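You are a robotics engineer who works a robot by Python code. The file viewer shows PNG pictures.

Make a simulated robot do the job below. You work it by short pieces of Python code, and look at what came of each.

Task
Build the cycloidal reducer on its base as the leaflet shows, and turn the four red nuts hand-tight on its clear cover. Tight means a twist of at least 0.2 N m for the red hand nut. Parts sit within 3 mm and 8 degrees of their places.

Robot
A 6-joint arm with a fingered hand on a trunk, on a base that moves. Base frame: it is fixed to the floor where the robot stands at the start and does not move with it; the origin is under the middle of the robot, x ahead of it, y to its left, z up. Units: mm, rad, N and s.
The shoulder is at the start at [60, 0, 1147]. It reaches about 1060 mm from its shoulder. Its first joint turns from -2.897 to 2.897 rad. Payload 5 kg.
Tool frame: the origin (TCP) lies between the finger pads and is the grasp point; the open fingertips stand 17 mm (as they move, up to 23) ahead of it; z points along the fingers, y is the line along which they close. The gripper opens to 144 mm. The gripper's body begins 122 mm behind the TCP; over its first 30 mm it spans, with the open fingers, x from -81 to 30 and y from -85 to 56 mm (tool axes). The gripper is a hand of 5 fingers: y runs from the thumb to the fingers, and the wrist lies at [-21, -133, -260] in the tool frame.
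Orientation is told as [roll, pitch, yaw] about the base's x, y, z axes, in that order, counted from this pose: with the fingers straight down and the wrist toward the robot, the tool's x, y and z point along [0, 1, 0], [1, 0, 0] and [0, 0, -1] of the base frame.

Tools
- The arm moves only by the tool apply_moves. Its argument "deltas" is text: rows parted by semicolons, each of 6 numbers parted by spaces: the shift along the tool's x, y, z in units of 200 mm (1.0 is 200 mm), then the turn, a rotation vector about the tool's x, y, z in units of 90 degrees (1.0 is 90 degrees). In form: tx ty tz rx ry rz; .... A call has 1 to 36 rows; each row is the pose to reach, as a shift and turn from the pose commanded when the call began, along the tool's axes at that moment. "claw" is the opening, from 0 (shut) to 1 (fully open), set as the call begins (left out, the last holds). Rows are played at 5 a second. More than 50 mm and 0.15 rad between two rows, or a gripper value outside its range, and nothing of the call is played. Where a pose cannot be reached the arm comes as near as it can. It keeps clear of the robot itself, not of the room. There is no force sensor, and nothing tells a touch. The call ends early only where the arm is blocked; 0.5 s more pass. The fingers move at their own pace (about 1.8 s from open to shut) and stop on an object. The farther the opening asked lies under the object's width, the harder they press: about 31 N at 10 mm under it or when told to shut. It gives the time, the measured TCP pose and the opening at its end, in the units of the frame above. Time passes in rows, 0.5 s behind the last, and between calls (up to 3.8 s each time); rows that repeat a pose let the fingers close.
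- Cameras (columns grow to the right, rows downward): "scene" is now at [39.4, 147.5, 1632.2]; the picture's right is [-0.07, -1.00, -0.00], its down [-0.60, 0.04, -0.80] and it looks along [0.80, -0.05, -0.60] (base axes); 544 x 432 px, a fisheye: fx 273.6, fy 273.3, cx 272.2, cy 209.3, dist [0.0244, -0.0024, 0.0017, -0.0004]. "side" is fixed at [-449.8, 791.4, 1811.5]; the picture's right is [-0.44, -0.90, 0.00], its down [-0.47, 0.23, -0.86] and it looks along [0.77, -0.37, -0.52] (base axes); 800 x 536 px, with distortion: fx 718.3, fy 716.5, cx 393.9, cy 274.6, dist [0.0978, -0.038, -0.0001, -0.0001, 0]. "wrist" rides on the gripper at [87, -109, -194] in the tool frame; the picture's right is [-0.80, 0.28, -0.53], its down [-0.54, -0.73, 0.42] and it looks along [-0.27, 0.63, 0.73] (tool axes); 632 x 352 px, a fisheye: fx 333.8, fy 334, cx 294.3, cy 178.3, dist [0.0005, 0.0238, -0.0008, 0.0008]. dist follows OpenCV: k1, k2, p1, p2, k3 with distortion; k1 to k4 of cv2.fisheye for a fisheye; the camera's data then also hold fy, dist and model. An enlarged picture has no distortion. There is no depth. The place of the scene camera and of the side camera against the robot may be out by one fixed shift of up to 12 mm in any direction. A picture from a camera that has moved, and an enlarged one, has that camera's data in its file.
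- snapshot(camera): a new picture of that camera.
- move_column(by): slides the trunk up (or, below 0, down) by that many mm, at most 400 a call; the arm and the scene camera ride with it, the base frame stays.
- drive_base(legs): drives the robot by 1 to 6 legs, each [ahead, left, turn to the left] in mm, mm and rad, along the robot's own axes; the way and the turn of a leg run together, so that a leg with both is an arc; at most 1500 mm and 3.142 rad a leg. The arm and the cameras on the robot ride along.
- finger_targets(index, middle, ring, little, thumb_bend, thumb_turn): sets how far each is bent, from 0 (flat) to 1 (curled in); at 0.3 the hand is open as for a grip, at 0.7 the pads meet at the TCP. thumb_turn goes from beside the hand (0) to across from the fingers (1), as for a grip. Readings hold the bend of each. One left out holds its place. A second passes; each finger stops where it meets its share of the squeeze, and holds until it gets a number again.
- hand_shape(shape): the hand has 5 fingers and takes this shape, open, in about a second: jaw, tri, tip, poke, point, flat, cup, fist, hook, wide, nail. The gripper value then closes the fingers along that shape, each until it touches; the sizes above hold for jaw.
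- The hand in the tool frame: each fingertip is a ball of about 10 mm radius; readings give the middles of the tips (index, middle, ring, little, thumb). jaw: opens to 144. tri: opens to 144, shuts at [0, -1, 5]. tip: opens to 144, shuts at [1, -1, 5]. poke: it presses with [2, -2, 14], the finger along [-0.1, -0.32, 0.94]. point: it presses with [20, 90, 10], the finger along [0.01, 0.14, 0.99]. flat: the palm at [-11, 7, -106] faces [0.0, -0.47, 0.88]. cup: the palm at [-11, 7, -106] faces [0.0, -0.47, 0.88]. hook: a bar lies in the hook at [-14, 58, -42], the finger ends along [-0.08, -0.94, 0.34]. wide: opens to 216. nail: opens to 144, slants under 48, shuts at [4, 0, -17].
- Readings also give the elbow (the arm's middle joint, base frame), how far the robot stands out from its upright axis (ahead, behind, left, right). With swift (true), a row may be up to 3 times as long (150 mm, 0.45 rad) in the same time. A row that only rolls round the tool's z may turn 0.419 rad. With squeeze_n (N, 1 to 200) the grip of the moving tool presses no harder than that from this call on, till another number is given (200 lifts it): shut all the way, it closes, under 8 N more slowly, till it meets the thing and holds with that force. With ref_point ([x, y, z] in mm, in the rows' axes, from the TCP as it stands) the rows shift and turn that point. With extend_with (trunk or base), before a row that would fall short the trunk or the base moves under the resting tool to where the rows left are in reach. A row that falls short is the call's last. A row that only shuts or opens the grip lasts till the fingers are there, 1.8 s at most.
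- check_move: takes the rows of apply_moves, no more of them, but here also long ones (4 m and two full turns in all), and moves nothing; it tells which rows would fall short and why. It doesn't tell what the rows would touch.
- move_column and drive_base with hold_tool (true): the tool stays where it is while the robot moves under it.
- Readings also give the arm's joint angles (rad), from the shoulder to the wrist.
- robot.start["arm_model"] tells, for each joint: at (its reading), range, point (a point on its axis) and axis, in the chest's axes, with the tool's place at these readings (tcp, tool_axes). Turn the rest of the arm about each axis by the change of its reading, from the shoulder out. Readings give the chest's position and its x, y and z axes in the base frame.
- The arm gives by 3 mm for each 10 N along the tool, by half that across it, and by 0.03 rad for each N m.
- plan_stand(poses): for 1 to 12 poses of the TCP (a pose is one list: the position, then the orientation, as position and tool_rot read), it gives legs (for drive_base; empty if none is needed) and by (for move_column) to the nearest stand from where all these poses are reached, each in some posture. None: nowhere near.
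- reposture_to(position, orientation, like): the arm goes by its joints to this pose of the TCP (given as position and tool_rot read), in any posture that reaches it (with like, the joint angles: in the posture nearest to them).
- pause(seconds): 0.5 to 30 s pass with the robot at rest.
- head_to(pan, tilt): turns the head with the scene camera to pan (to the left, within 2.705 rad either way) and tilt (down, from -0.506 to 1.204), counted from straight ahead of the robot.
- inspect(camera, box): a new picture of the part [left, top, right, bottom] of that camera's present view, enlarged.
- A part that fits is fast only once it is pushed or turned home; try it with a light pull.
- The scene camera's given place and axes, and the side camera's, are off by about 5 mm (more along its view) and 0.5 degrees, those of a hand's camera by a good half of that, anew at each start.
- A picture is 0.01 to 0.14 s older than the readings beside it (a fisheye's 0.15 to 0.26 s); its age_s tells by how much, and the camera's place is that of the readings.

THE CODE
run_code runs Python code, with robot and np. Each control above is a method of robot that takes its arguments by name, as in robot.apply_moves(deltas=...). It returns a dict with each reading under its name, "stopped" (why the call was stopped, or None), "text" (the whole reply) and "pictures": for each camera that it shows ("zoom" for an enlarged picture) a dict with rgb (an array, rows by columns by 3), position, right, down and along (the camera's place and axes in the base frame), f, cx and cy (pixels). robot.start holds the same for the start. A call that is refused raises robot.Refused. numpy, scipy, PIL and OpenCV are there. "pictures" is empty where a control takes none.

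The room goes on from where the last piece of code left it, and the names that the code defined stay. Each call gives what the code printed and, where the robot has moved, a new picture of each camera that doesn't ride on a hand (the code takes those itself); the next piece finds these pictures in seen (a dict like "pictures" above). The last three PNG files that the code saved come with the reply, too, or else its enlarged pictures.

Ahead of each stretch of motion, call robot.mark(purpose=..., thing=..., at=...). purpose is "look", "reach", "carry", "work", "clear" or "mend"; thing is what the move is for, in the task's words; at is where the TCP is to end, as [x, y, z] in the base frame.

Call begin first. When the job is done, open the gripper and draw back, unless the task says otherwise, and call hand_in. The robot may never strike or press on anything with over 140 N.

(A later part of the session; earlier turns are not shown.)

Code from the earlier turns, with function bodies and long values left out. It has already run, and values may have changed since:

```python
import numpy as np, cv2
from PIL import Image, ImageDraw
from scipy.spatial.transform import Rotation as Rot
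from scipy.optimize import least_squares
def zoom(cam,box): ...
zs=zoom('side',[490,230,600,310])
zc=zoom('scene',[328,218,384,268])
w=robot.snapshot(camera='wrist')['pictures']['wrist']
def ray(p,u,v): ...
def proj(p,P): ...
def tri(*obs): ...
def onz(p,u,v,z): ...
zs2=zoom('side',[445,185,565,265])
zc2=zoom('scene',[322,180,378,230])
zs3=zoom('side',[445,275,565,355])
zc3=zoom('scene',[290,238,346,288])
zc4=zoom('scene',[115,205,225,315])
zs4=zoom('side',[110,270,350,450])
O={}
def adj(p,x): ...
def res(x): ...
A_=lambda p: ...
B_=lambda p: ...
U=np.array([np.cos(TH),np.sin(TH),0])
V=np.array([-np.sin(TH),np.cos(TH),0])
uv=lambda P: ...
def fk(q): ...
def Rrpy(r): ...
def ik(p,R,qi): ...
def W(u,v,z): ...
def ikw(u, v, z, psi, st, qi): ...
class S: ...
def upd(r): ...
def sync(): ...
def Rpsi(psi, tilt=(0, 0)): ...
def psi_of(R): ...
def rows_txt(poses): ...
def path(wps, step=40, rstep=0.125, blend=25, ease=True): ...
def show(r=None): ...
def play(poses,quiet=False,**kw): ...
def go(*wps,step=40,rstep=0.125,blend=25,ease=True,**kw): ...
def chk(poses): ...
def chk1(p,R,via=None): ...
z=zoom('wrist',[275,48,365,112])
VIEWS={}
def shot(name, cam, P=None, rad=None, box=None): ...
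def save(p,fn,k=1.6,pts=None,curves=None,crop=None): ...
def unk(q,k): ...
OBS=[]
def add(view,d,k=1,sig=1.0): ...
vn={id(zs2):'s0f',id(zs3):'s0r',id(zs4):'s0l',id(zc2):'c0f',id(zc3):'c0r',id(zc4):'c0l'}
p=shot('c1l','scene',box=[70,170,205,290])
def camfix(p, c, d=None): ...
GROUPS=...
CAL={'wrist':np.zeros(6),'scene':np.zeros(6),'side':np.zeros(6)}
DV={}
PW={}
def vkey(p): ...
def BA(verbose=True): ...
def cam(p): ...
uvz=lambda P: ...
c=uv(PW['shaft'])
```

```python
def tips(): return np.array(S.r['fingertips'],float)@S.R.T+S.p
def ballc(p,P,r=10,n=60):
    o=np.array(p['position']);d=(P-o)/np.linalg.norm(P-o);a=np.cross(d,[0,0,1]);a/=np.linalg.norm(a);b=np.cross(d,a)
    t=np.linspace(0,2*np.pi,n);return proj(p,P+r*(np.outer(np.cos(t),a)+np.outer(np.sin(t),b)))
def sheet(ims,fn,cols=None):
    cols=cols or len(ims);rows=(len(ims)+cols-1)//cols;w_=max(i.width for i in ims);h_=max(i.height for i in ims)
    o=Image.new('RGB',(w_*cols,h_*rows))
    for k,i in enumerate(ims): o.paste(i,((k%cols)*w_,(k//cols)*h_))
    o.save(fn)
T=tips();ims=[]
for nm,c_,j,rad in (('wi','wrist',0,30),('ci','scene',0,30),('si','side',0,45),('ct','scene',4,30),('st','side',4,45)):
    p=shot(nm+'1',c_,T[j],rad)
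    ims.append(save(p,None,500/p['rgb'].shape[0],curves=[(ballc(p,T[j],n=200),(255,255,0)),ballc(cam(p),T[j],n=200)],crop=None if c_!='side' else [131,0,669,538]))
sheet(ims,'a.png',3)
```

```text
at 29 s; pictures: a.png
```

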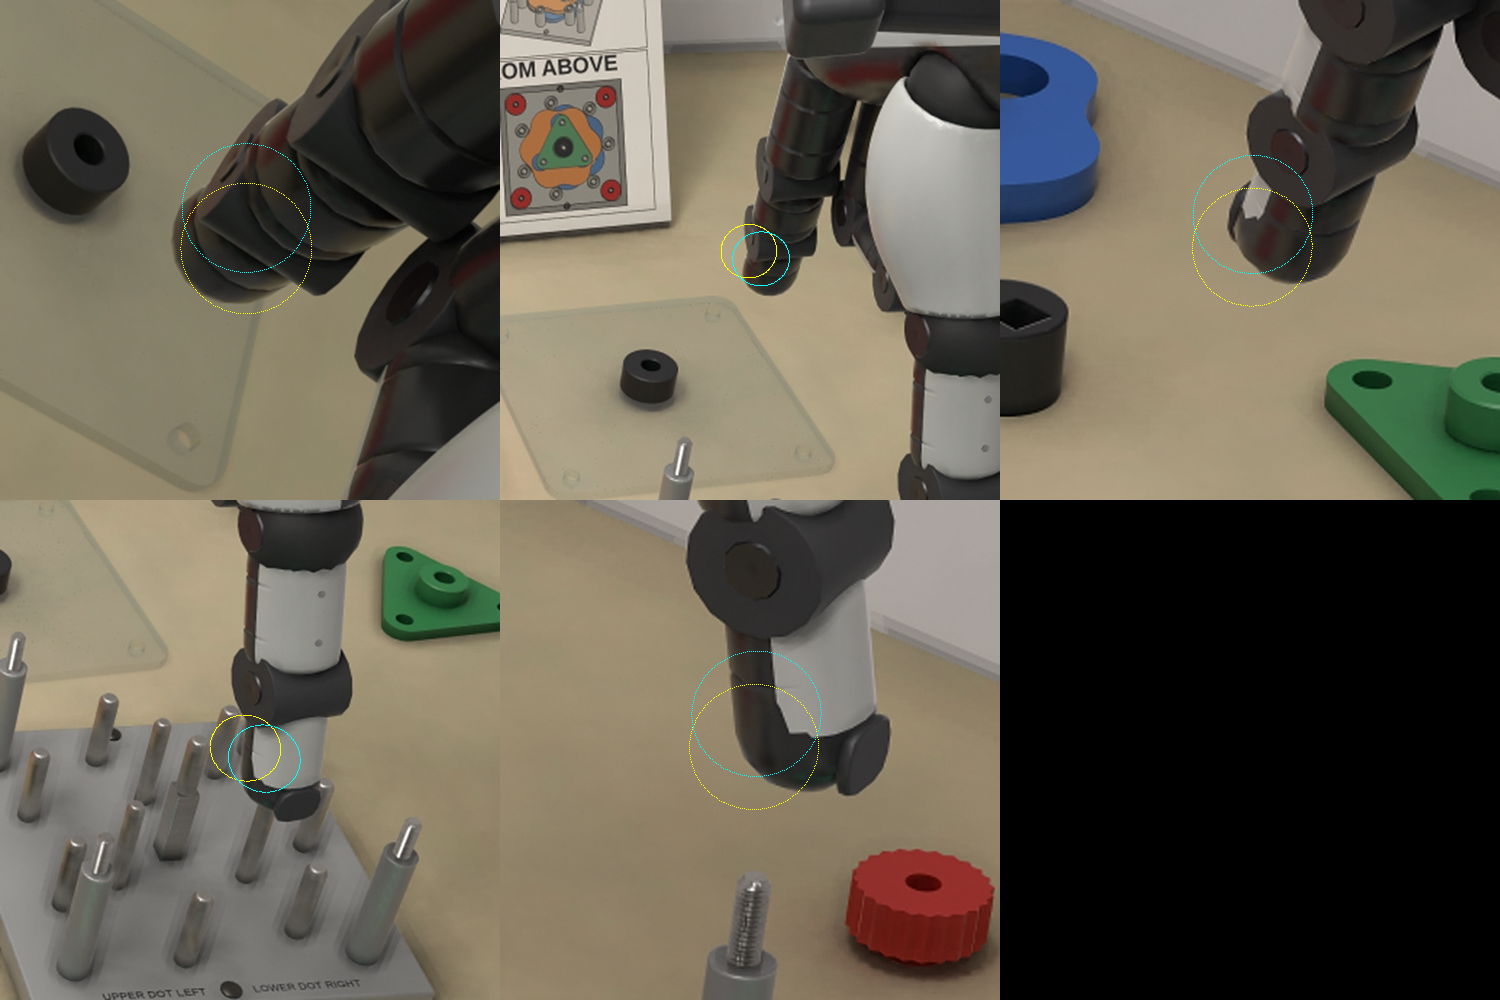

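```python
KNOWN={'tip1':(T[0],0.8)}
add('wi1',{'tip1':(233,241)},500/632,5);add('ci1',{'tip1':(270,267)},500/544,2);add('si1',{'tip1':(297+131*500/538,227)},500/538,3)
def rob(e,c=2.): return e*np.sqrt(2/(1+np.sqrt(1+(e/c)**2)))
def BA(verbose=True):
    from collections import Counter
    cnt=Counter(n for _,n,_,_ in OBS);names=[n for n in cnt if cnt[n]>1]
    keys=sorted({vkey(VIEWS[v]) for v,_,_,_ in OBS if VIEWS[v]['cam']!='side'})
    cams=list(CAL);x0=[CAL[c] for c in cams]+[DV.get(k,np.zeros(6)) for k in keys]
    for n in names:
        x0.append(PW[n] if n in PW else tri(*[(VIEWS[v],q) for v,m,q,_ in OBS if m==n])[0])
    x0=np.concatenate(x0);o1=18;o2=o1+6*len(keys)
    byv={}
    for v,n,q,s_ in OBS:
        if n in names: byv.setdefault(v,[]).append((names.index(n),q,s_))
    def f(x,det=False):
        X=x[o2:].reshape(-1,3);r=[]
        for v,l in byv.items():
            p=VIEWS[v];i=cams.index(p['cam']);d=None
            if p['cam']!='side': j=keys.index(vkey(p));d=x[o1+6*j:o1+6*j+6]
            e=(np.atleast_2d(proj(camfix(p,x[6*i:6*i+6],d),X[[a for a,_,_ in l]]))-np.array([b for _,b,_ in l]))/np.array([c for _,_,c in l])[:,None]
            if det and np.sqrt((e**2).mean())>.8: print(v,'rms %.2f'%np.sqrt((e**2).mean()),[(names[l[k][0]],e[k].round(1)) for k in range(len(l)) if np.abs(e[k]).max()>2.2])
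            r.append(rob(e.ravel()))
        r.append(x[:6]/[2,2,3,3.5,3.5,3.5]);r.append(x[6:12]/[9,9,11,7,7,7]);r.append(x[12:18]/[10,10,12,7,7,7])
        for j,k in enumerate(keys):
            sg=[.4,.4,.4,1.2,1.2,1.2] if k[0]=='wrist' else ([.5,.5,.5,1,1,1] if k[1]>5 else [5,5,1,1,1,6])
            r.append(x[o1+6*j:o1+6*j+6]/sg)
        for g in GROUPS:
            zz=np.array([X[names.index(n),2] for n in g if n in names]);r.append((zz-zz.mean())/0.15)
        for n,(P,sg) in KNOWN.items():
            if n in names: r.append((X[names.index(n)]-P)/sg)
        return np.concatenate(r)
    s=least_squares(f,x0,max_nfev=30);x=s.x
    for i,c in enumerate(cams): CAL[c]=x[6*i:6*i+6]
    for j,k in enumerate(keys): DV[k]=x[o1+6*j:o1+6*j+6]
    for i,n in enumerate(names): PW[n]=x[o2+3*i:o2+3*i+3]
    if verbose:
        f(x,True);print(CAL)
        for k in keys: print(k,DV[k])
        C=np.linalg.inv(s.jac.T@s.jac);print('sd wrist',np.sqrt(np.diag(C))[:6],'cost',s.cost)
BA();print(PW['tip1']-T[0])
for n in ['shaft','R0','I0','BL','scr','S1','S5','B3','mat','rackBL']: print(n,uvz(PW[n]))
ims=[]
for nm,j in (('wi',0),('ci',0),('si',0),('ct',4),('st',4)):
    p=VIEWS[nm+'1']
    ims.append(save(p,None,400/p['rgb'].shape[0],curves=[ballc(cam(p),T[j],n=200)],crop=None if p['cam']!='side' else [131,0,669,538]))
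sheet(ims,'a.png',3)
```

```text
c0r rms 0.91 [('rackFR', array([0. , 3.5]))]
ci1 rms 0.92 []
{'wrist': array([ 1.51,  1.18,  1.54,  1.86, -0.28, -1.81]), 'scene': array([-3.21, -1.09, 14.74,  9.79, -0.09,  2.07]), 'side': array([-9.79, -0.57,  2.17, -2.04,  1.42,  1.43])}
('scene', 0.0) [-1.44  2.89  0.4  -0.27 -0.21  0.54]
('scene', 11.1) [ 0.05 -0.01 -0.12  0.28  0.09 -0.04]
('wrist', 11.1) [ 0.02 -0.08 -0.01  0.11 -0.08  0.36]
sd wrist [1.09 1.09 1.7  2.59 2.55 2.56] cost 39.86598524029151
[-0.2   0.21  0.07]
shaft [ 731.82 -461.64  893.33]
R0 [ 786.69 -449.36  867.15]
I0 [ 761.78 -461.67  875.15]
BL [ 787.25 -405.41  902.22]
scr [ 661.54 -462.05  832.36]
S1 [ 675.9  -183.71  864.08]
S5 [ 676.02 -343.68  864.05]
B3 [ 719.99 -343.5   864.08]
mat [ 627.56 -154.63  819.64]
rackBL [ 737.04 -165.85  827.32]
at 29 s; pictures: a.png
```

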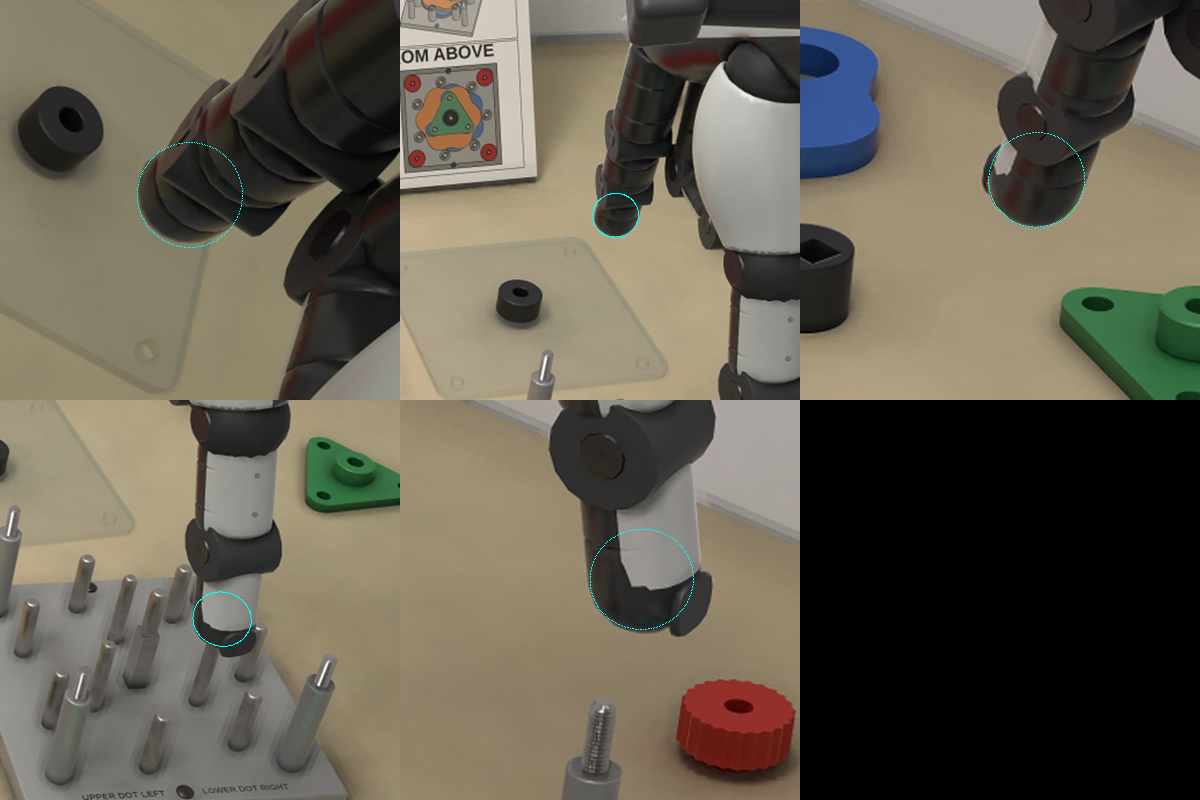

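```python
from scipy import ndimage as ndi
Z=np.array([0,0,1.])
def frame(ax):
    ax=np.array(ax,float)/np.linalg.norm(ax);a=U-ax*np.dot(U,ax);a/=np.linalg.norm(a);return a,np.cross(ax,a),ax
def circ(C,r,n=60,ax=Z,a0=0,a1=360):
    a,b,_=frame(ax);t=np.radians(np.linspace(a0,a1,n));return np.array(C)+r*(np.outer(np.cos(t),a)+np.outer(np.sin(t),b))
def azim(p,C):
    d=uv(np.array(p['position'])-C);return np.degrees(np.arctan2(d[1],d[0]))
def near(p,C,r,n=40,ax=Z,half=85):
    a=azim(p,C);return circ(C,r,n,ax,a-half,a+half)
def far(p,C,r,n=40,ax=Z,half=85):
    a=azim(p,C)+180;return circ(C,r,n,ax,a-half,a+half)
def sil(p,A,B,r,n=20,t0=0,t1=1):
    A=np.array(A);B=np.array(B);ax=(B-A)/np.linalg.norm(B-A);d=np.array(p['position'])-A;d-=ax*np.dot(d,ax);L=np.linalg.norm(d);d/=L
    s_=np.cross(ax,d);k=r/L;t=np.linspace(t0,t1,n)[:,None]
    return [A+(B-A)*t+r*(d*k+sg*s_*np.sqrt(1-k*k)) for sg in (1,-1)]
def cylc(p,A,B,r,ri=None,n=80):
    ax=np.array(B)-A;o=[near(p,A,r,n,ax,90),circ(B,r,2*n,ax)]+sil(p,A,B,r,n)
    if ri: o.append(circ(B,ri,n,ax))
    return o
def img(p):
    if 'blur' not in p or p.get('blur') is None: p['blur']=np.sqrt(ndi.gaussian_filter(p['rgb'].astype(np.float32),(1,1,0))+4)*16
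    return p['blur']
def edges(p,q,search,polar=0):
    # q: projected curve; gives the edge points, normals and strength
    I=img(p);t=np.gradient(q,axis=0);t/=np.linalg.norm(t,axis=1)[:,None]+1e-9;nr=np.c_[t[:,1],-t[:,0]]
    s_=np.arange(-search-1,search+1.01,.5);pr=0
    for k in (-1.5,0,1.5):
        X=q[:,None,:]+nr[:,None,:]*s_[None,:,None]+k*t[:,None,:]
        pr=pr+np.stack([ndi.map_coordinates(I[...,c],[X[...,1],X[...,0]],order=1,mode='nearest') for c in range(3)],-1)/3
    g=(pr[:,3:-1]-pr[:,1:-3]);s2=s_[2:-2]
    g=np.linalg.norm(g,axis=2) if polar==0 else np.maximum(0,polar*g.sum(2)/1.732)
    gw=g*np.exp(-.5*(s2/(search*.8))**2);j=np.clip(gw.argmax(1),1,len(s2)-2);i=np.arange(len(q))
    a,b,c=g[i,j-1],g[i,j],g[i,j+1];den=a-2*b+c;off=np.clip(np.where(den<-1e-6,.5*(a-c)/np.where(den<-1e-6,den,-1),0),-1,1)
    H,Wd=I.shape[:2];ok=(q[:,0]>2)&(q[:,0]<Wd-3)&(q[:,1]>2)&(q[:,1]<H-3)
    return q+nr*(s2[j]+.5*off)[:,None],nr,b*ok
def efit(model,x0,sig,views,searches=(8,5,3,2),gmin=2.5,gsat=10,verbose=True):
    # model(x,view) -> list of 3D curves, or (curve,mask) ; views carry corrected poses
    x=np.array(x0,float);x0=x.copy();sig=np.array(sig,float)
    def cv_(x,p):
        return [(c if isinstance(c,tuple) else (c,None)) for c in model(x,p)]
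    for se in searches:
        E=[]
        for p in views:
            e=[]
            for c,m in cv_(x,p):
                pt,nr,g=edges(p,proj(p,c),se);wt=np.sqrt(np.clip((g-gmin)/(gsat-gmin),0,1))
                if m is not None: wt=wt*m
                e.append((pt,nr,wt))
            E.append([np.concatenate(k) for k in zip(*e)])
        def f(x):
            r=[]
            for p,(pt,nr,wt) in zip(views,E):
                q=proj(p,np.concatenate([c for c,_ in cv_(x,p)]));d=((q-pt)*nr).sum(1);c0=max(.6,se/4)
                r.append(wt*np.sign(d)*c0*np.sqrt(np.log1p((d/c0)**2))/1.0)
            return np.concatenate(r+[(x-x0)/sig])
        s=least_squares(f,x,x_scale=np.minimum(sig,1),max_nfev=25);x=s.x
    if verbose:
        o=[]
        for p,(pt,nr,wt) in zip(views,E):
            q=proj(p,np.concatenate([c for c,_ in cv_(x,p)]));d=((q-pt)*nr).sum(1)
            o.append('%s med %.2f inl %d/%d'%(p['name'],np.median(np.abs(d[wt>.3])) if (wt>.3).any() else 99,((np.abs(d)<1)&(wt>.3)).sum(),len(d)))
        print('; '.join(o))
    efit.J=s.jac
    return x
def draw(p,curves,fn=None,k=1.6,crop=None,pts=None):
    return save(p,fn,k,curves=[proj(p,c[0] if isinstance(c,tuple) else c) for c in curves],crop=crop,pts=pts)
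def rollm(x,p,names):
    zb,r,ri,ch=x[:4];o=[]
    for n in names:
        T_=PW[n];B=np.r_[T_[:2],zb]
        o+=sil(p,B,T_,r,14,.1,.9)+[circ(T_,ri,24),near(p,B+Z*ch,r,16,half=70),far(p,T_-Z*ch,r,12,half=80)]
    return o
vs=[cam(VIEWS[n]) for n in ('w1r','c1r','s0r')]
SN=['S%d'%i for i in range(1,8)];BN=['B1','B2','B3']
xs=efit(lambda x,p:rollm(x,p,SN),[828,8,4,.8],[3,1,1,.1],vs);print(xs)
xb=efit(lambda x,p:rollm(x,p,BN),[828,6.5,3.7,.6],[3,1,1,.1],vs);print(xb)
def pinm(x,p):
    zb,r1,r2,r3,zs_,r4,r5=x;o=[]
    for n in ['R%d'%i for i in range(7)]+['I0','I1','I2']:
        T_=PW[n];B=np.r_[T_[:2],zb];r=r1 if n[0]=='R' else r2
        o+=sil(p,B,T_,r,14,.1,.9)+[near(p,B,r,12,half=70)]
    for n in ['BL','BR','FL','FR']:
        T_=PW[n];B=np.r_[T_[:2],zb];M=np.r_[T_[:2],zs_]
        o+=sil(p,B,M,r3,14,.1,.9)+[near(p,B,r3,16,half=70),circ(M,r3,24)]+sil(p,M,T_,r4,8,.2,.8)
    T_=PW['shaft'];o+=sil(p,T_-Z*22,T_-Z*3,r5,14)
    return o
vb=[cam(VIEWS[n]) for n in ('w1b','c1b','s0b')]
xp=efit(pinm,[832,3.8,3.4,6,887,2.7,4],[3,1,1,1,3,1,1],vb);print(xp)
draw(vb[0],pinm(xp,vb[0]),'a.png');draw(vs[1],rollm(xs,vs[1],SN)+rollm(xb,vs[1],BN),'b.png',2,crop=[0,150,544,420]);draw(vb[1],pinm(xp,vb[1]),'c.png',2)
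```

```text
w1r med 0.46 inl 442/560; c1r med 0.43 inl 479/560; s0r med 0.46 inl 465/560
[828.06   7.85   4.29   0.86]
w1r med 0.40 inl 217/240; c1r med 0.30 inl 217/240; s0r med 0.32 inl 211/240
[828.4    6.3    3.65   0.62]
w1b med 0.64 inl 424/764; c1b med 0.71 inl 501/764; s0b med 0.50 inl 584/764
[831.95   3.84   3.23   5.89 885.8    0.2    3.65]
at 29 s; pictures: a.png, b.png, c.png
```

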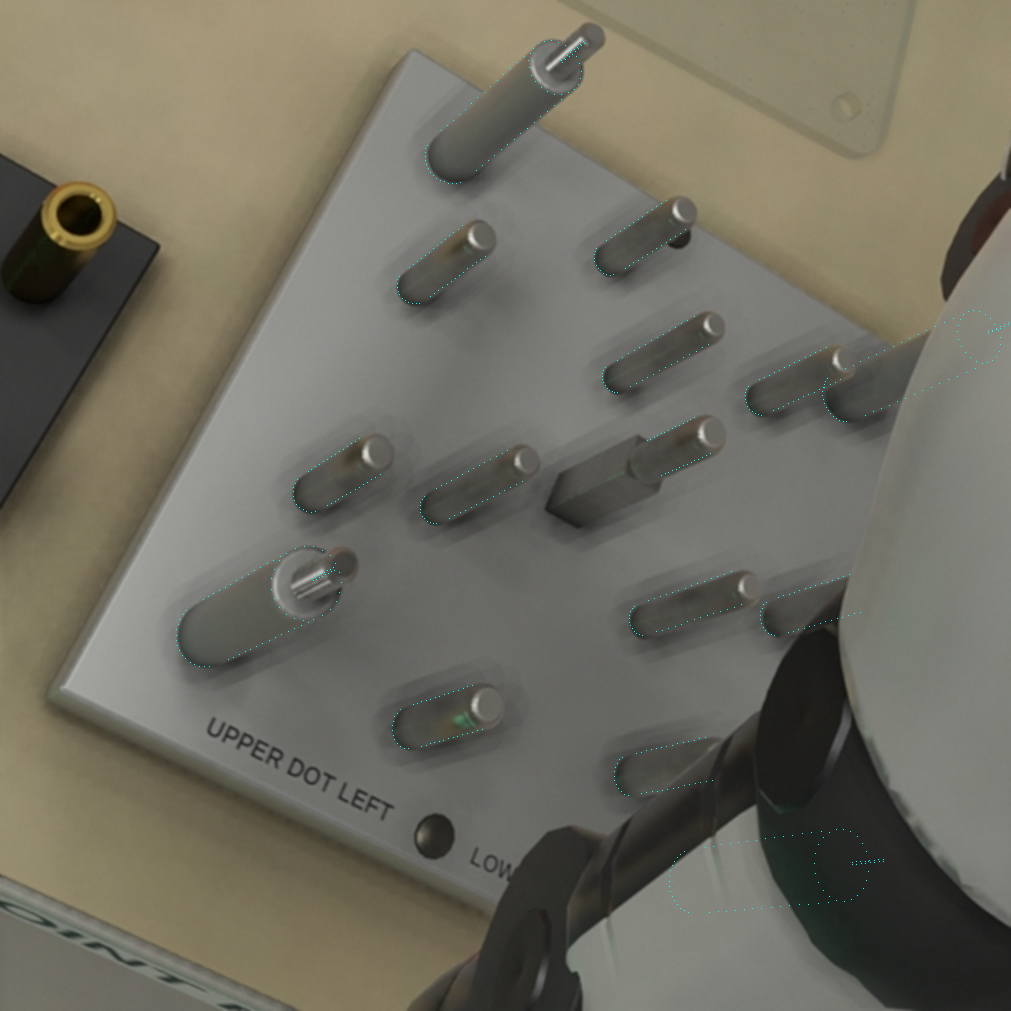

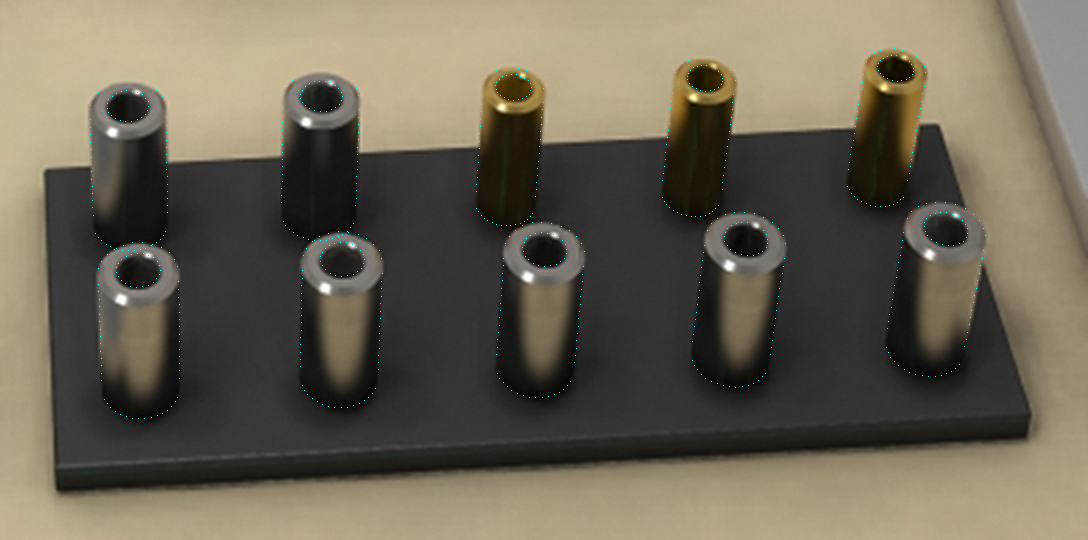

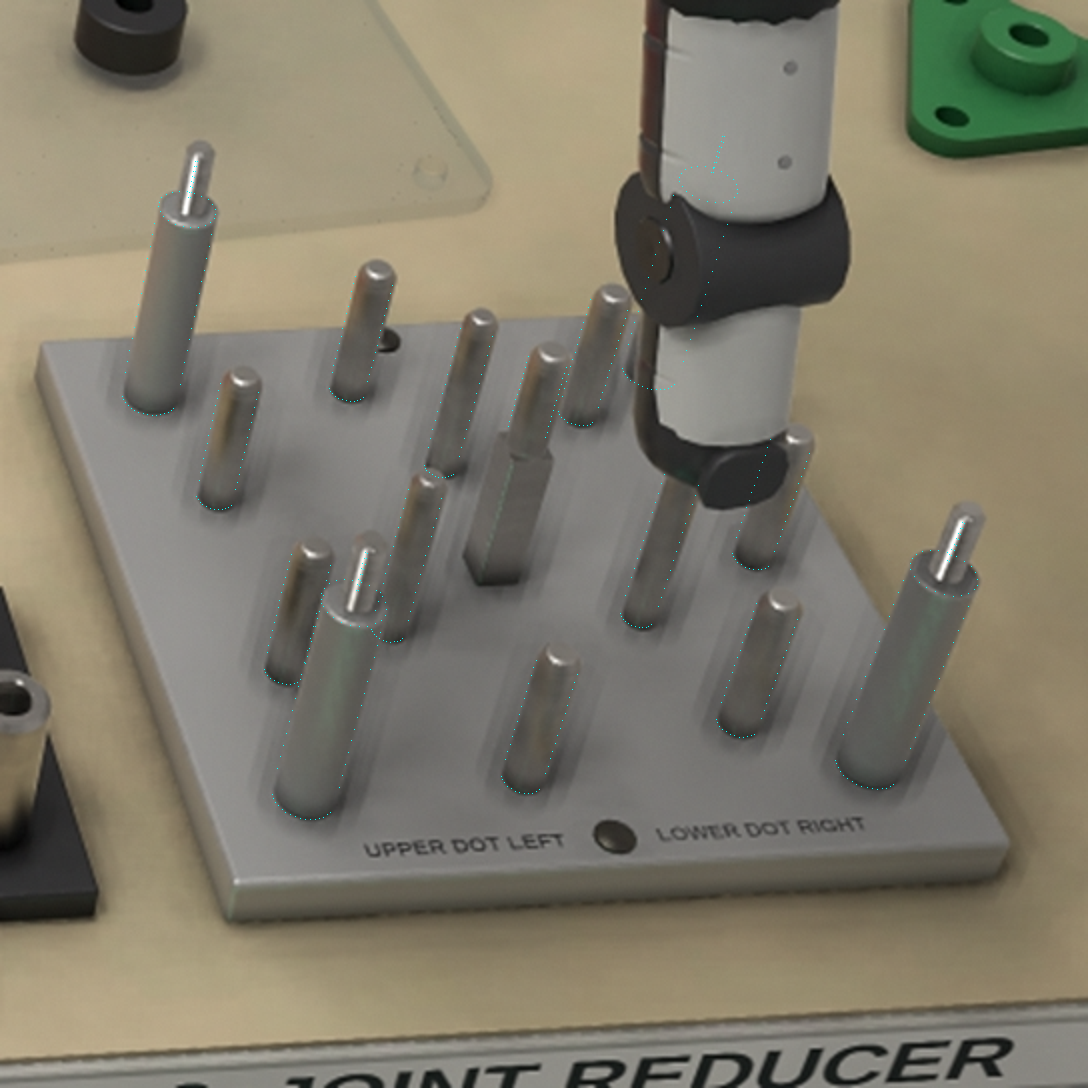

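```python
tw=lambda t:S.p+S.R@np.array(t,float)
ims=[]
for nm,c_,rad in (('hs','side',120),('hc','scene',85)):
    p=shot(nm,c_,tw([-15,10,-50]),rad);q=cam(p)
    cs=[(ballc(q,tw(t),10,150),(255,255,0)) for t in S.r['fingertips']]+[ballc(q,tw(t),10,150) for t in ([-14,27,-40],[-37,24,-44],[-58,18,-50],[8,48,-80])]
    save(p,nm+'.png',1.6 if c_=='side' else 1.8,curves=cs)
```

```text
at 33 s; pictures: hs.png, hc.png
```

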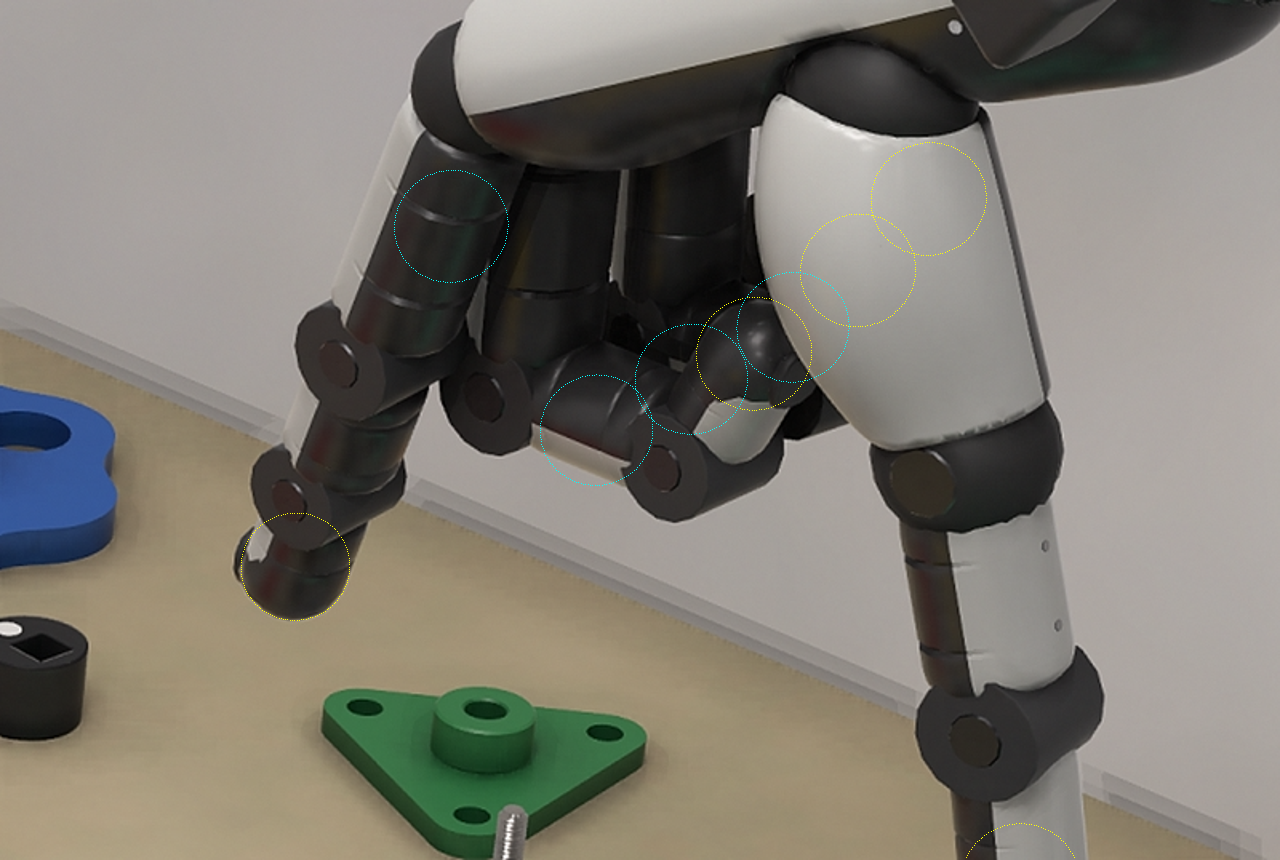

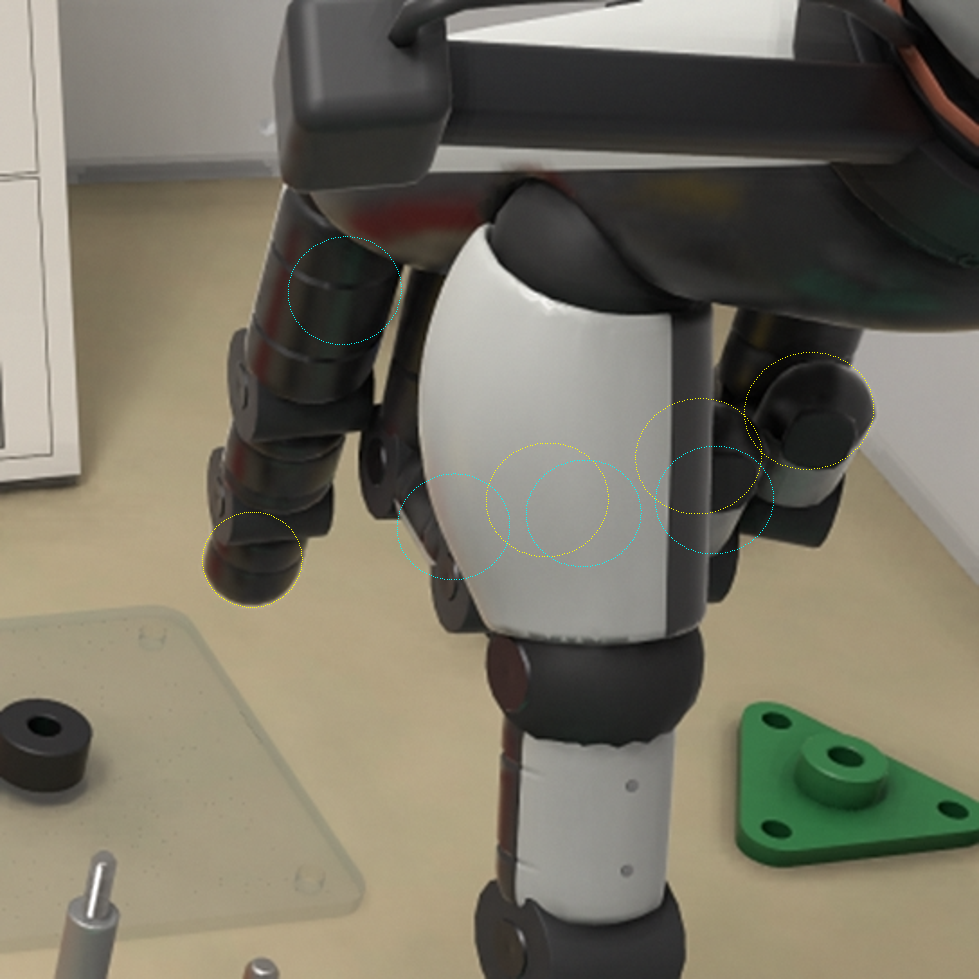

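```python
for n,a,b in (('iPIP',(338,364),(240,392)),('iDIP',(289,498),(218,491)),('mPIP',(483,397),(377,462)),('mDIP',(661,469),(446,580)),('tMCP',(921,482),(508,674)),('tIP',(974,741),(514,947))):
    X,e=tri((cam(VIEWS['hs']),unk(a,1.6)),(cam(VIEWS['hc']),unk(b,1.8)));print(n,S.R.T@(X-S.p),e)
```

```text
iPIP [ 17.78  62.11 -50.22] [0.4, 0.4]
iDIP [ 12.69  74.05 -17.99] [0.5, 0.5]
mPIP [ -5.8   46.8  -42.17] [0.1, 0.1]
mDIP [ -3.49   4.79 -43.75] [0.1, 0.1]
tMCP [ 18.61 -63.65 -73.88] [0.1, 0.1]
tIP [ 11.57 -76.99 -26.73] [0.2, 0.2]
at 33 s; pictures: none, as the robot has not moved
```

```python
PW0={k:v.copy() for k,v in PW.items()}
def claw(wd): return float(np.clip(wd/144.,0,1))
tg=PW['S5'].copy();tg[2]=861
robot.mark(purpose='reach',thing='steel roller',at=tg.tolist())
ps=path([(tg+Z*70+V*-8,Rpsi(22)),(tg+Z*28,Rpsi(25))],step=18,rstep=.08);chk(ps)
play(ps,claw=claw(27));print(S.r['fingertips'])
p=shot('w2r','wrist',PW['S5']+U*10+V*20,70);q=cam(p)
draw(q,rollm(xs,q,['S4','S5'])+rollm(xb,q,['B2','B3']),'a.png')
```

```text
every row is in reach
fingertips at the last pose, as now bent (base frame): [[803.0, -103.0, 885.0], [746.0, -168.0, 956.0], [756.0, -188.0, 967.0], [767.0, -202.0, 977.0], [678.0, -209.0, 886.0]]
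t 36.5 uvz [ 674.56 -344.08  887.9 ] psi 24.63 rp [ 0.06 -0.4 ] err [-1.3  -0.77 -1.1 ] w 25.2 stop None q [0.293, -0.255, 0.0, 2.194, 0.367, 0.911, -1.309] chest [248.1, -266.0, 907.6]
[[1.2, 23.3, 5.5], [-12.7, -5.4, -67.2], [-34.6, -10.0, -78.9], [-50.4, -11.1, -88.8], [0.7, -25.4, 3.8]]
at 37 s; pictures: scene, side, a.png
```

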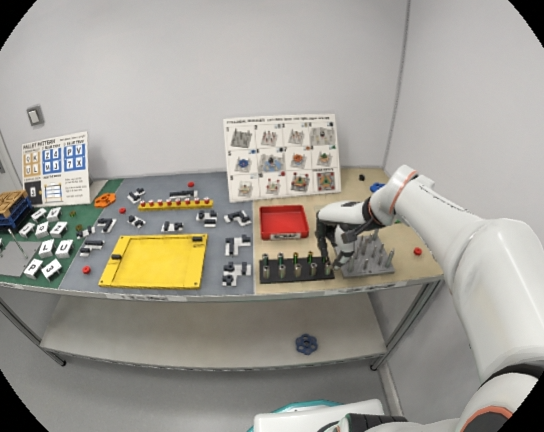

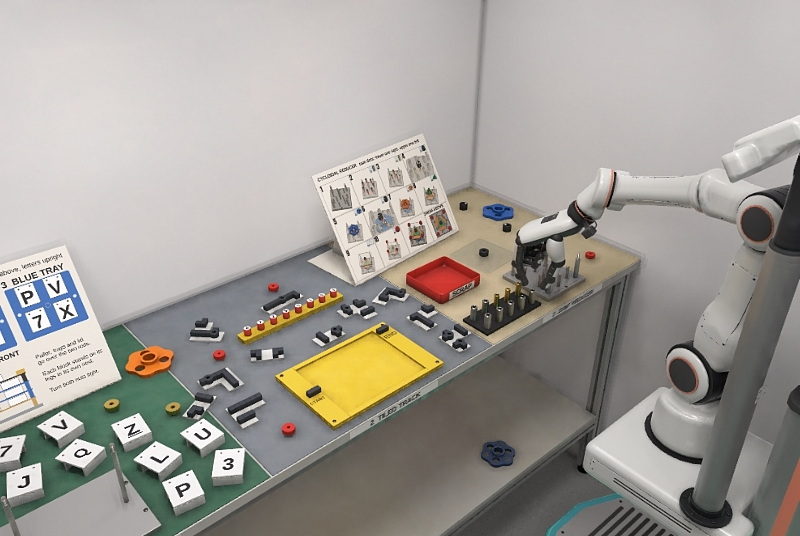

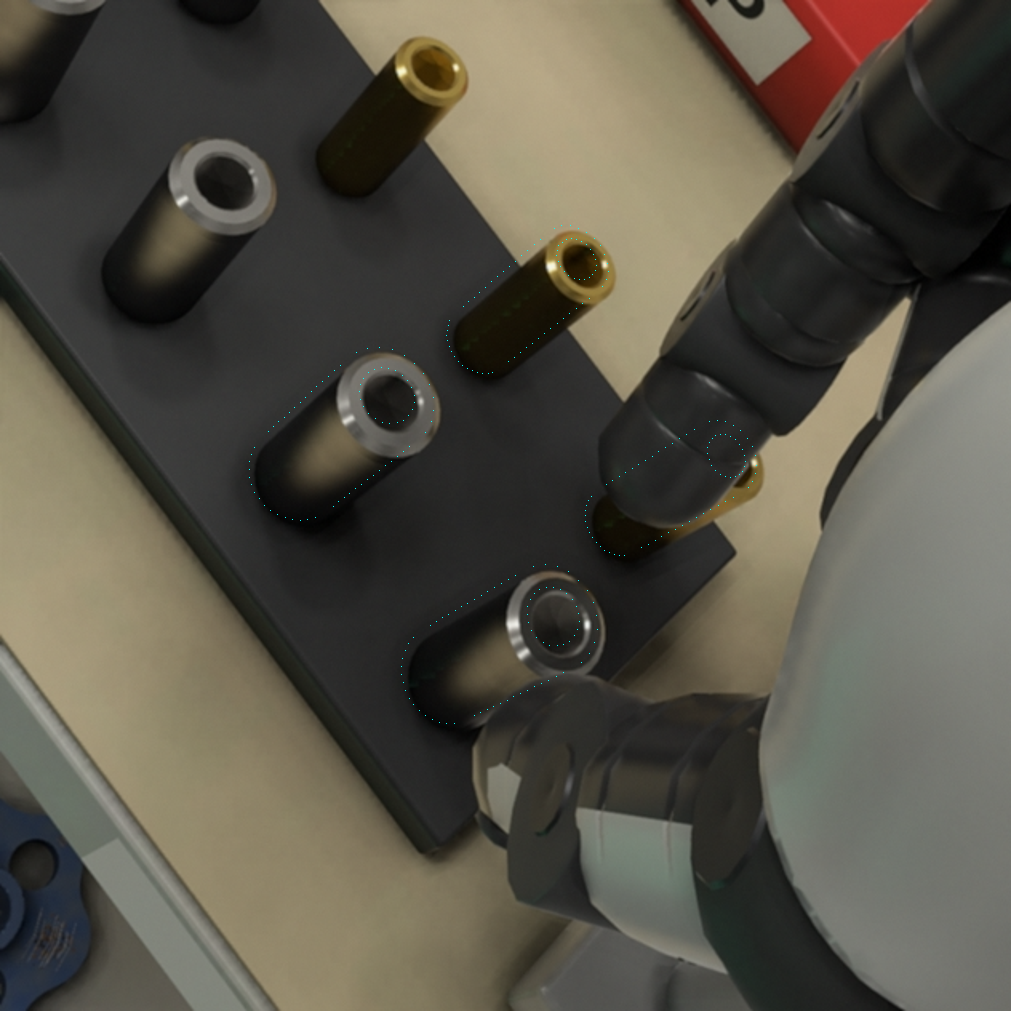

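```python
r=robot.snapshot(camera='wrist');print([k for k in r]);pw=r['pictures']['wrist']
def Rcam(p):
    u_,_,vt=np.linalg.svd(np.array([p['right'],p['down'],p['along']],float).T);return u_@vt
for p in (w,VIEWS['w1b'],VIEWS['w2r']):
    tp,tR=(np.array(robot.start['position']),Rrpy(robot.start['tool_rot'])) if p is w else (p['tp'],p['tR'])
    print(tR.T@(p['position']-tp),Rot.from_matrix(tR.T@Rcam(p)).as_rotvec()*1000)
print(pw['position'],VIEWS['w2r']['position'])
T=tips()
p=shot('s2','side',PW['S5']+Z*25,70);draw(cam(p),[],None);save(p,'b.png',1.5,curves=[ballc(cam(p),T[j],9.6,200) for j in (0,4)])
p=shot('c2','scene',PW['S5']+Z*25,55);save(p,'c.png',1.8,curves=[ballc(cam(p),T[j],9.6,200) for j in (0,4)])
p=VIEWS['w2r'];save(p,'a.png',1.6,curves=[ballc(cam(p),T[j],9.6,200) for j in (0,4)])
```

```text
['stopped', 'text', 'taken', 'pictures']
[  85.99 -108.91 -193.02] [-610.3   799.21 2483.31]
[  87.19 -107.86 -193.31] [-612.73  797.36 2483.37]
[  85.67 -108.75 -194.68] [-608.04  797.75 2481.61]
[ 602.  -159.6 1081.9] [ 602.  -159.6 1081.9]
at 37 s; pictures: b.png, c.png, a.png
```

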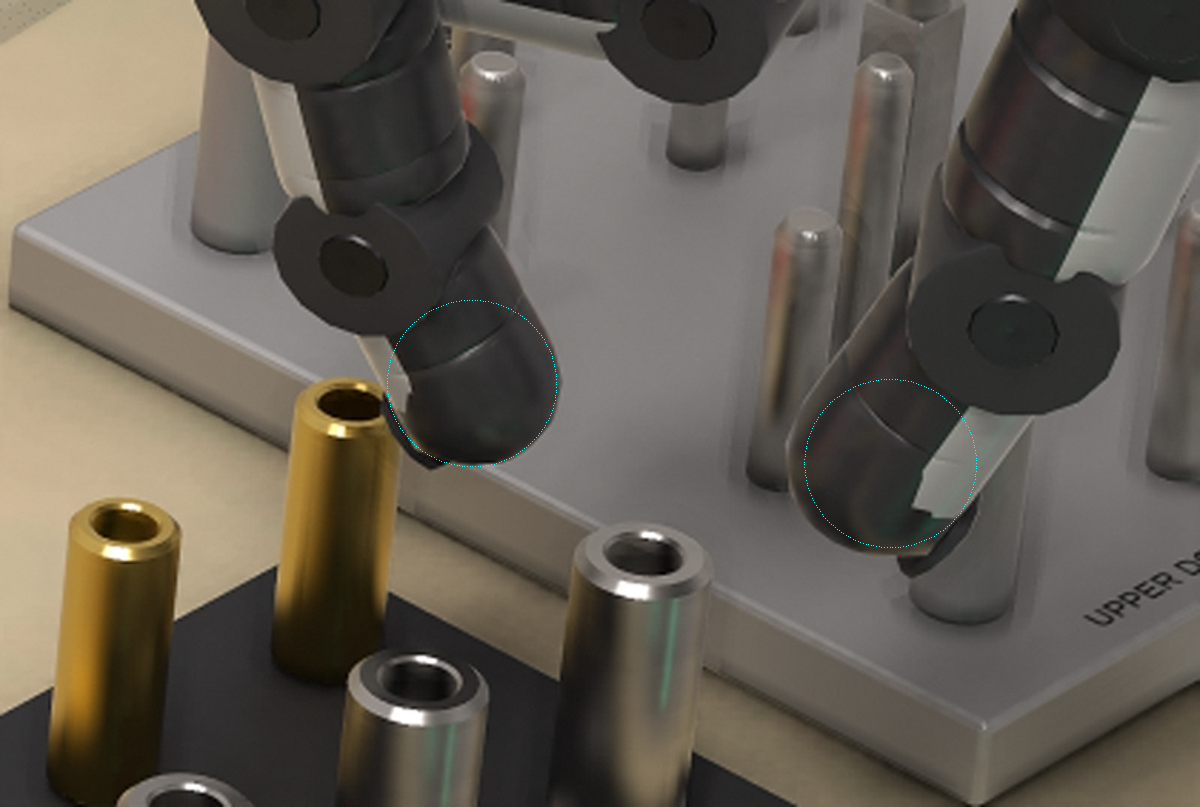

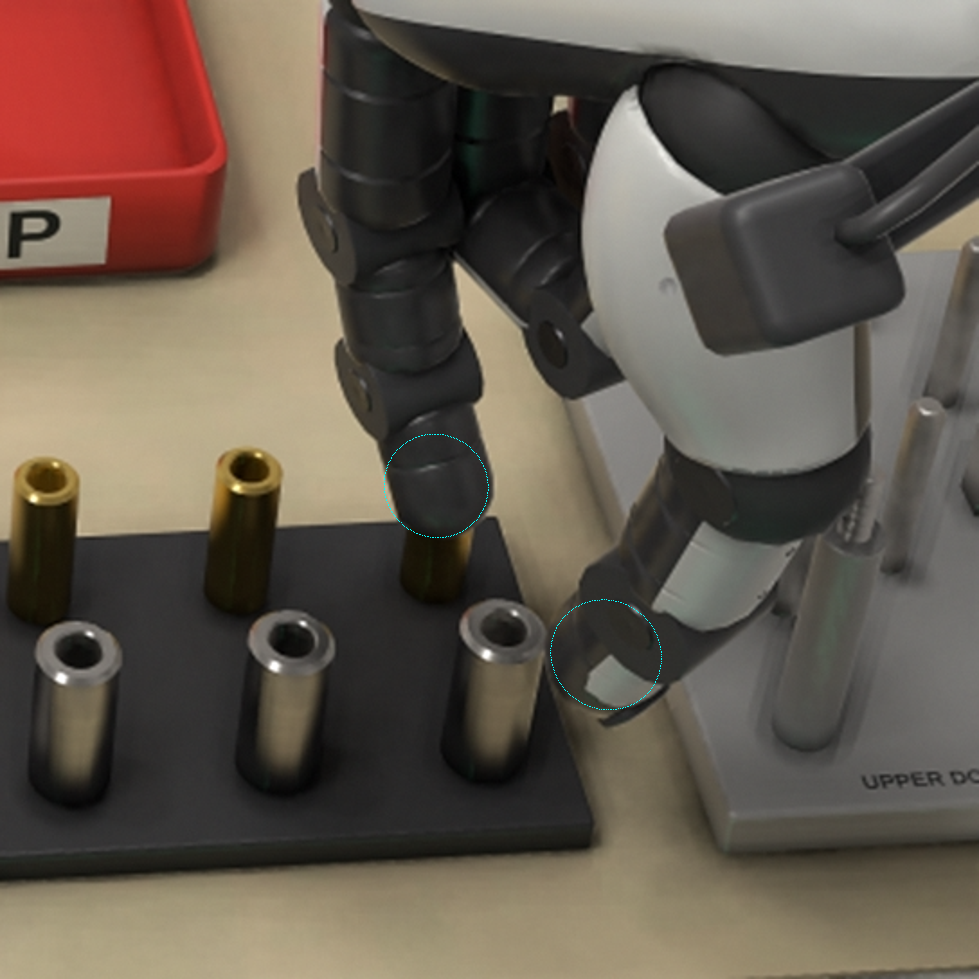

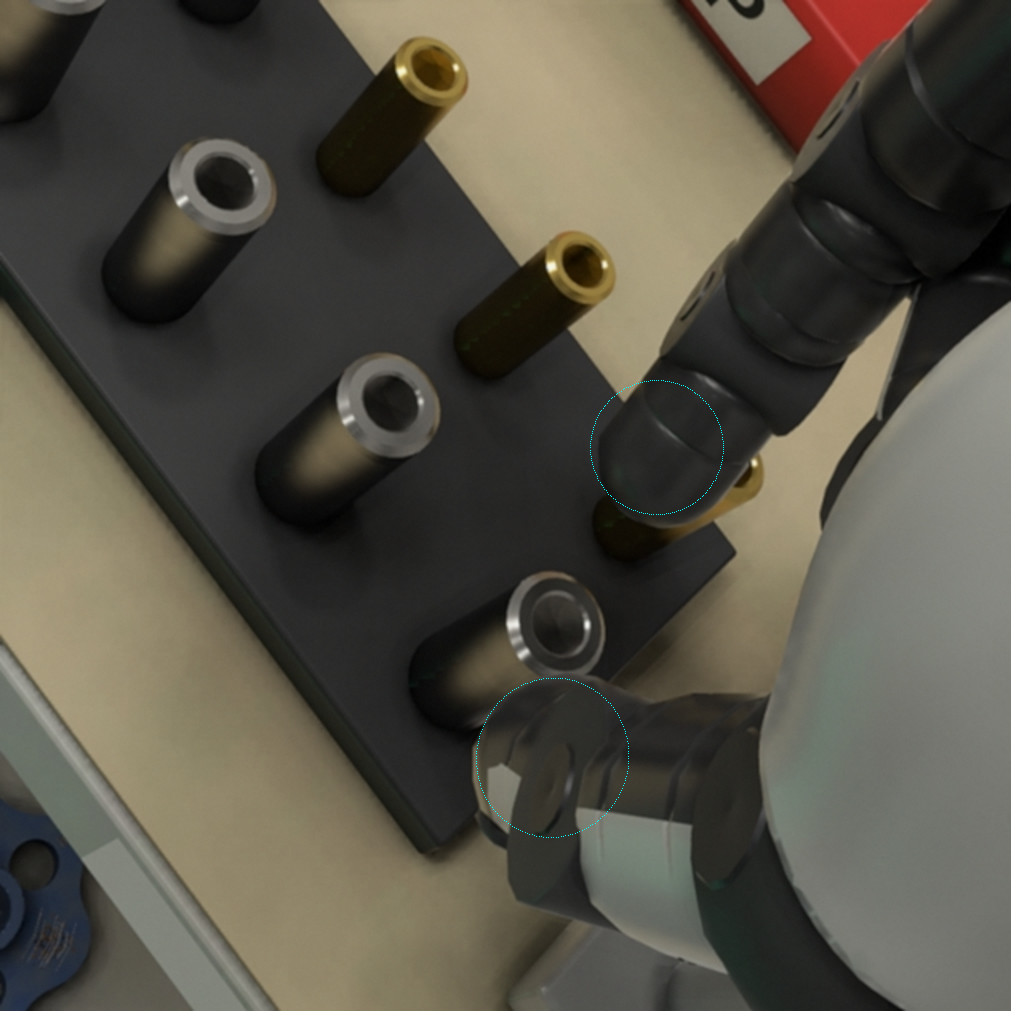

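```python
XP=np.array([86.5,-108.6,-193.7]);XR=Rot.from_rotvec(np.array([-610.4,798.1,2482.8])/1000).as_matrix()
def retool(p):
    # tool pose that goes with the camera's reading
    if p['cam']=='wrist':
        p['tp_read'],p['tR_read']=p['tp'],p['tR']
        R=Rcam(p)@XR.T;p['tR']=R;p['tp']=np.array(p['position'])-R@XP
for v in VIEWS.values(): retool(v)
_shot=shot
def shot(*a,**k):
    p=_shot(*a,**k);retool(p);p['tips']=np.array(S.r['fingertips'],float);p['cp']=S.cp.copy();p['cR']=S.cR.copy();return p
VIEWS['w2r']['tips']=np.array(S.r['fingertips'],float)
VIEWS['wi1']['tips']=np.array([[-0.8,80.9,3.8]])
add('w2r',dict(S3=(224,183),S4=(391,403),S5=(559,623),B1=(433,70),B2=(582,266),tip2=(667,459)),1.6,1.0);OBS[-1]=OBS[-1][:3]+(2.5,)
add('s2',dict(S5=(644,552),S4=(420,679),B2=(126,521),R2=(810,220),I1=(885,63),R1=(494,64),tip2=(473,382)),1.5,1.3);OBS[-1]=OBS[-1][:3]+(2.5,)
add('c2',dict(S3=(79,650),S4=(291,639),S5=(504,628),B1=(46,478),B2=(250,467),I1=(928,406),tip2=(439,486)),1.8,1.0);OBS[-1]=OBS[-1][:3]+(2,)
TIPK={'tip1':('wi1',np.array([-0.8,80.9,3.8])),'tip2':('w2r',np.array([1.2,23.3,5.5]))}
for n,(v,t) in TIPK.items(): KNOWN[n]=(VIEWS[v]['tp']+VIEWS[v]['tR']@t,0.7)
BA()
for n in KNOWN: print(n,PW[n]-KNOWN[n][0])
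for n in ['shaft','R0','S1','S5','B3']: print(n,uvz(PW[n]))
p=VIEWS['w2r'];print('tool by cam',uvz(p['tp']),'read',uvz(S.p),'cmd',uvz(S.cp),'tip2',uvz(PW['tip2']))
print('S5 in tool',p['tR'].T@(PW['S5']-p['tp']-DV[vkey(p)][:3]))
```

```text
c0r rms 0.95 [('rackFR', array([-0. ,  3.6]))]
wi1 rms 0.82 []
ci1 rms 1.00 []
{'wrist': array([ 1.65,  0.34,  2.43,  1.65, -1.  , -3.01]), 'scene': array([-2.16, -1.48, 16.51,  9.42, -1.24,  0.77]), 'side': array([-7.81, -0.31,  6.01, -1.84,  0.61,  0.14])}
('scene', 0.0) [-1.11  2.44  0.2  -0.37 -0.12  0.5 ]
('scene', 11.1) [ 0.   -0.05 -0.05  0.21  0.02 -0.04]
('scene', 36.5) [ 0.04  0.04 -0.01  0.18  0.02  0.03]
('wrist', 11.1) [-0.12 -0.37 -0.04 -0.13  0.13  0.52]
('wrist', 36.5) [ 0.02  0.36  0.04  0.16  0.01 -0.06]
sd wrist [0.82 0.9  1.17 2.49 2.36 2.25] cost 50.856689577970435
tip1 [-0.18  0.1   0.28]
tip2 [ 0.36 -0.1  -0.23]
shaft [ 732.22 -461.33  893.91]
R0 [ 786.62 -448.8   868.13]
S1 [ 676.11 -184.27  864.55]
S5 [ 676.59 -343.9   864.56]
B3 [ 720.33 -343.6   864.56]
tool by cam [ 674.64 -344.54  888.73] read [ 674.56 -344.08  887.9 ] cmd [ 676.02 -343.68  889.  ] tip2 [ 695.65 -333.86  883.14]
S5 in tool [-0.55  1.64 24.22]
at 37 s; pictures: none, as the robot has not moved
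```

```python
PIN=np.array([0.6,-0.3,0.])
def rel(dw=None,dt=None):
    d=np.zeros(3)
    if dw is not None: d+=dw
    if dt is not None: d+=S.cR@np.array(dt,float)
    return S.cp+d
go((rel(dt=[-1.15,1.9,12]),S.cR),(rel(dt=[-1.15,1.9,27.5]),S.cR),step=9,blend=4)
print(S.r['fingertips'])
def wpose(p,model,sig=(1,1,1,2.5,2.5,2.5),searches=(10,6,3,2),verbose=True):
    # refine this wrist view's pose on fixed things
    base=camfix(p,CAL['wrist']);img(base);o=p['tp']
    def m(x,q):
        Rd=Rot.from_rotvec(x[3:]/1000).as_matrix()
        out=[]
        for c in model(base):
            mk=None
            if isinstance(c,tuple): c,mk=c
            out.append(((c-x[:3]-o)@Rd+o,mk))
        return out
    x=efit(m,np.zeros(6),np.array(sig)/3,[base],searches,verbose=verbose);DV[vkey(p)]=x;return x
def tpose(p):
    d=DV.get(vkey(p),np.zeros(6));return p['tp']+d[:3],Rot.from_rotvec(d[3:]/1000).as_matrix()@p['tR']
def intool(p,P):
    a,R=tpose(p);return R.T@(P-a)
p=shot('w3','wrist',PW['S5']+U*10+V*25,70)
xs[0]=xb[0]=828.6
print(wpose(p,lambda q:rollm(xs,q,['S3','S4'])+rollm(xb,q,['B1','B2'])),uvz(tpose(p)[0]),intool(p,PW['S5']))
q=cam(p);draw(q,rollm(xs,q,['S3','S4','S5'])+rollm(xb,q,['B1','B2']),'a.png')
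p=shot('s3','side',PW['S5'],60);save(p,'b.png',1.2)
```

```text
t 37.8 uvz [ 676.98 -344.33  862.7 ] psi 24.63 rp [ 0.06 -0.29] err [-1.09 -0.72  1.2 ] w 25.2 stop None q [0.291, -0.222, 0.0, 2.231, 0.428, 0.845, -1.346] chest [248.2, -266.0, 907.6]
[[1.2, 23.3, 5.5], [-12.7, -5.4, -67.2], [-34.6, -10.0, -78.9], [-50.4, -11.1, -88.8], [0.7, -25.4, 3.8]]
w3 med 0.41 inl 261/320
[ 0.08 -0.06  1.27  1.04  0.69 -0.13] [ 678.47 -343.21  863.84] [ 0.16 -1.99 -0.73]
at 38 s; pictures: scene, side, a.png, b.png
```

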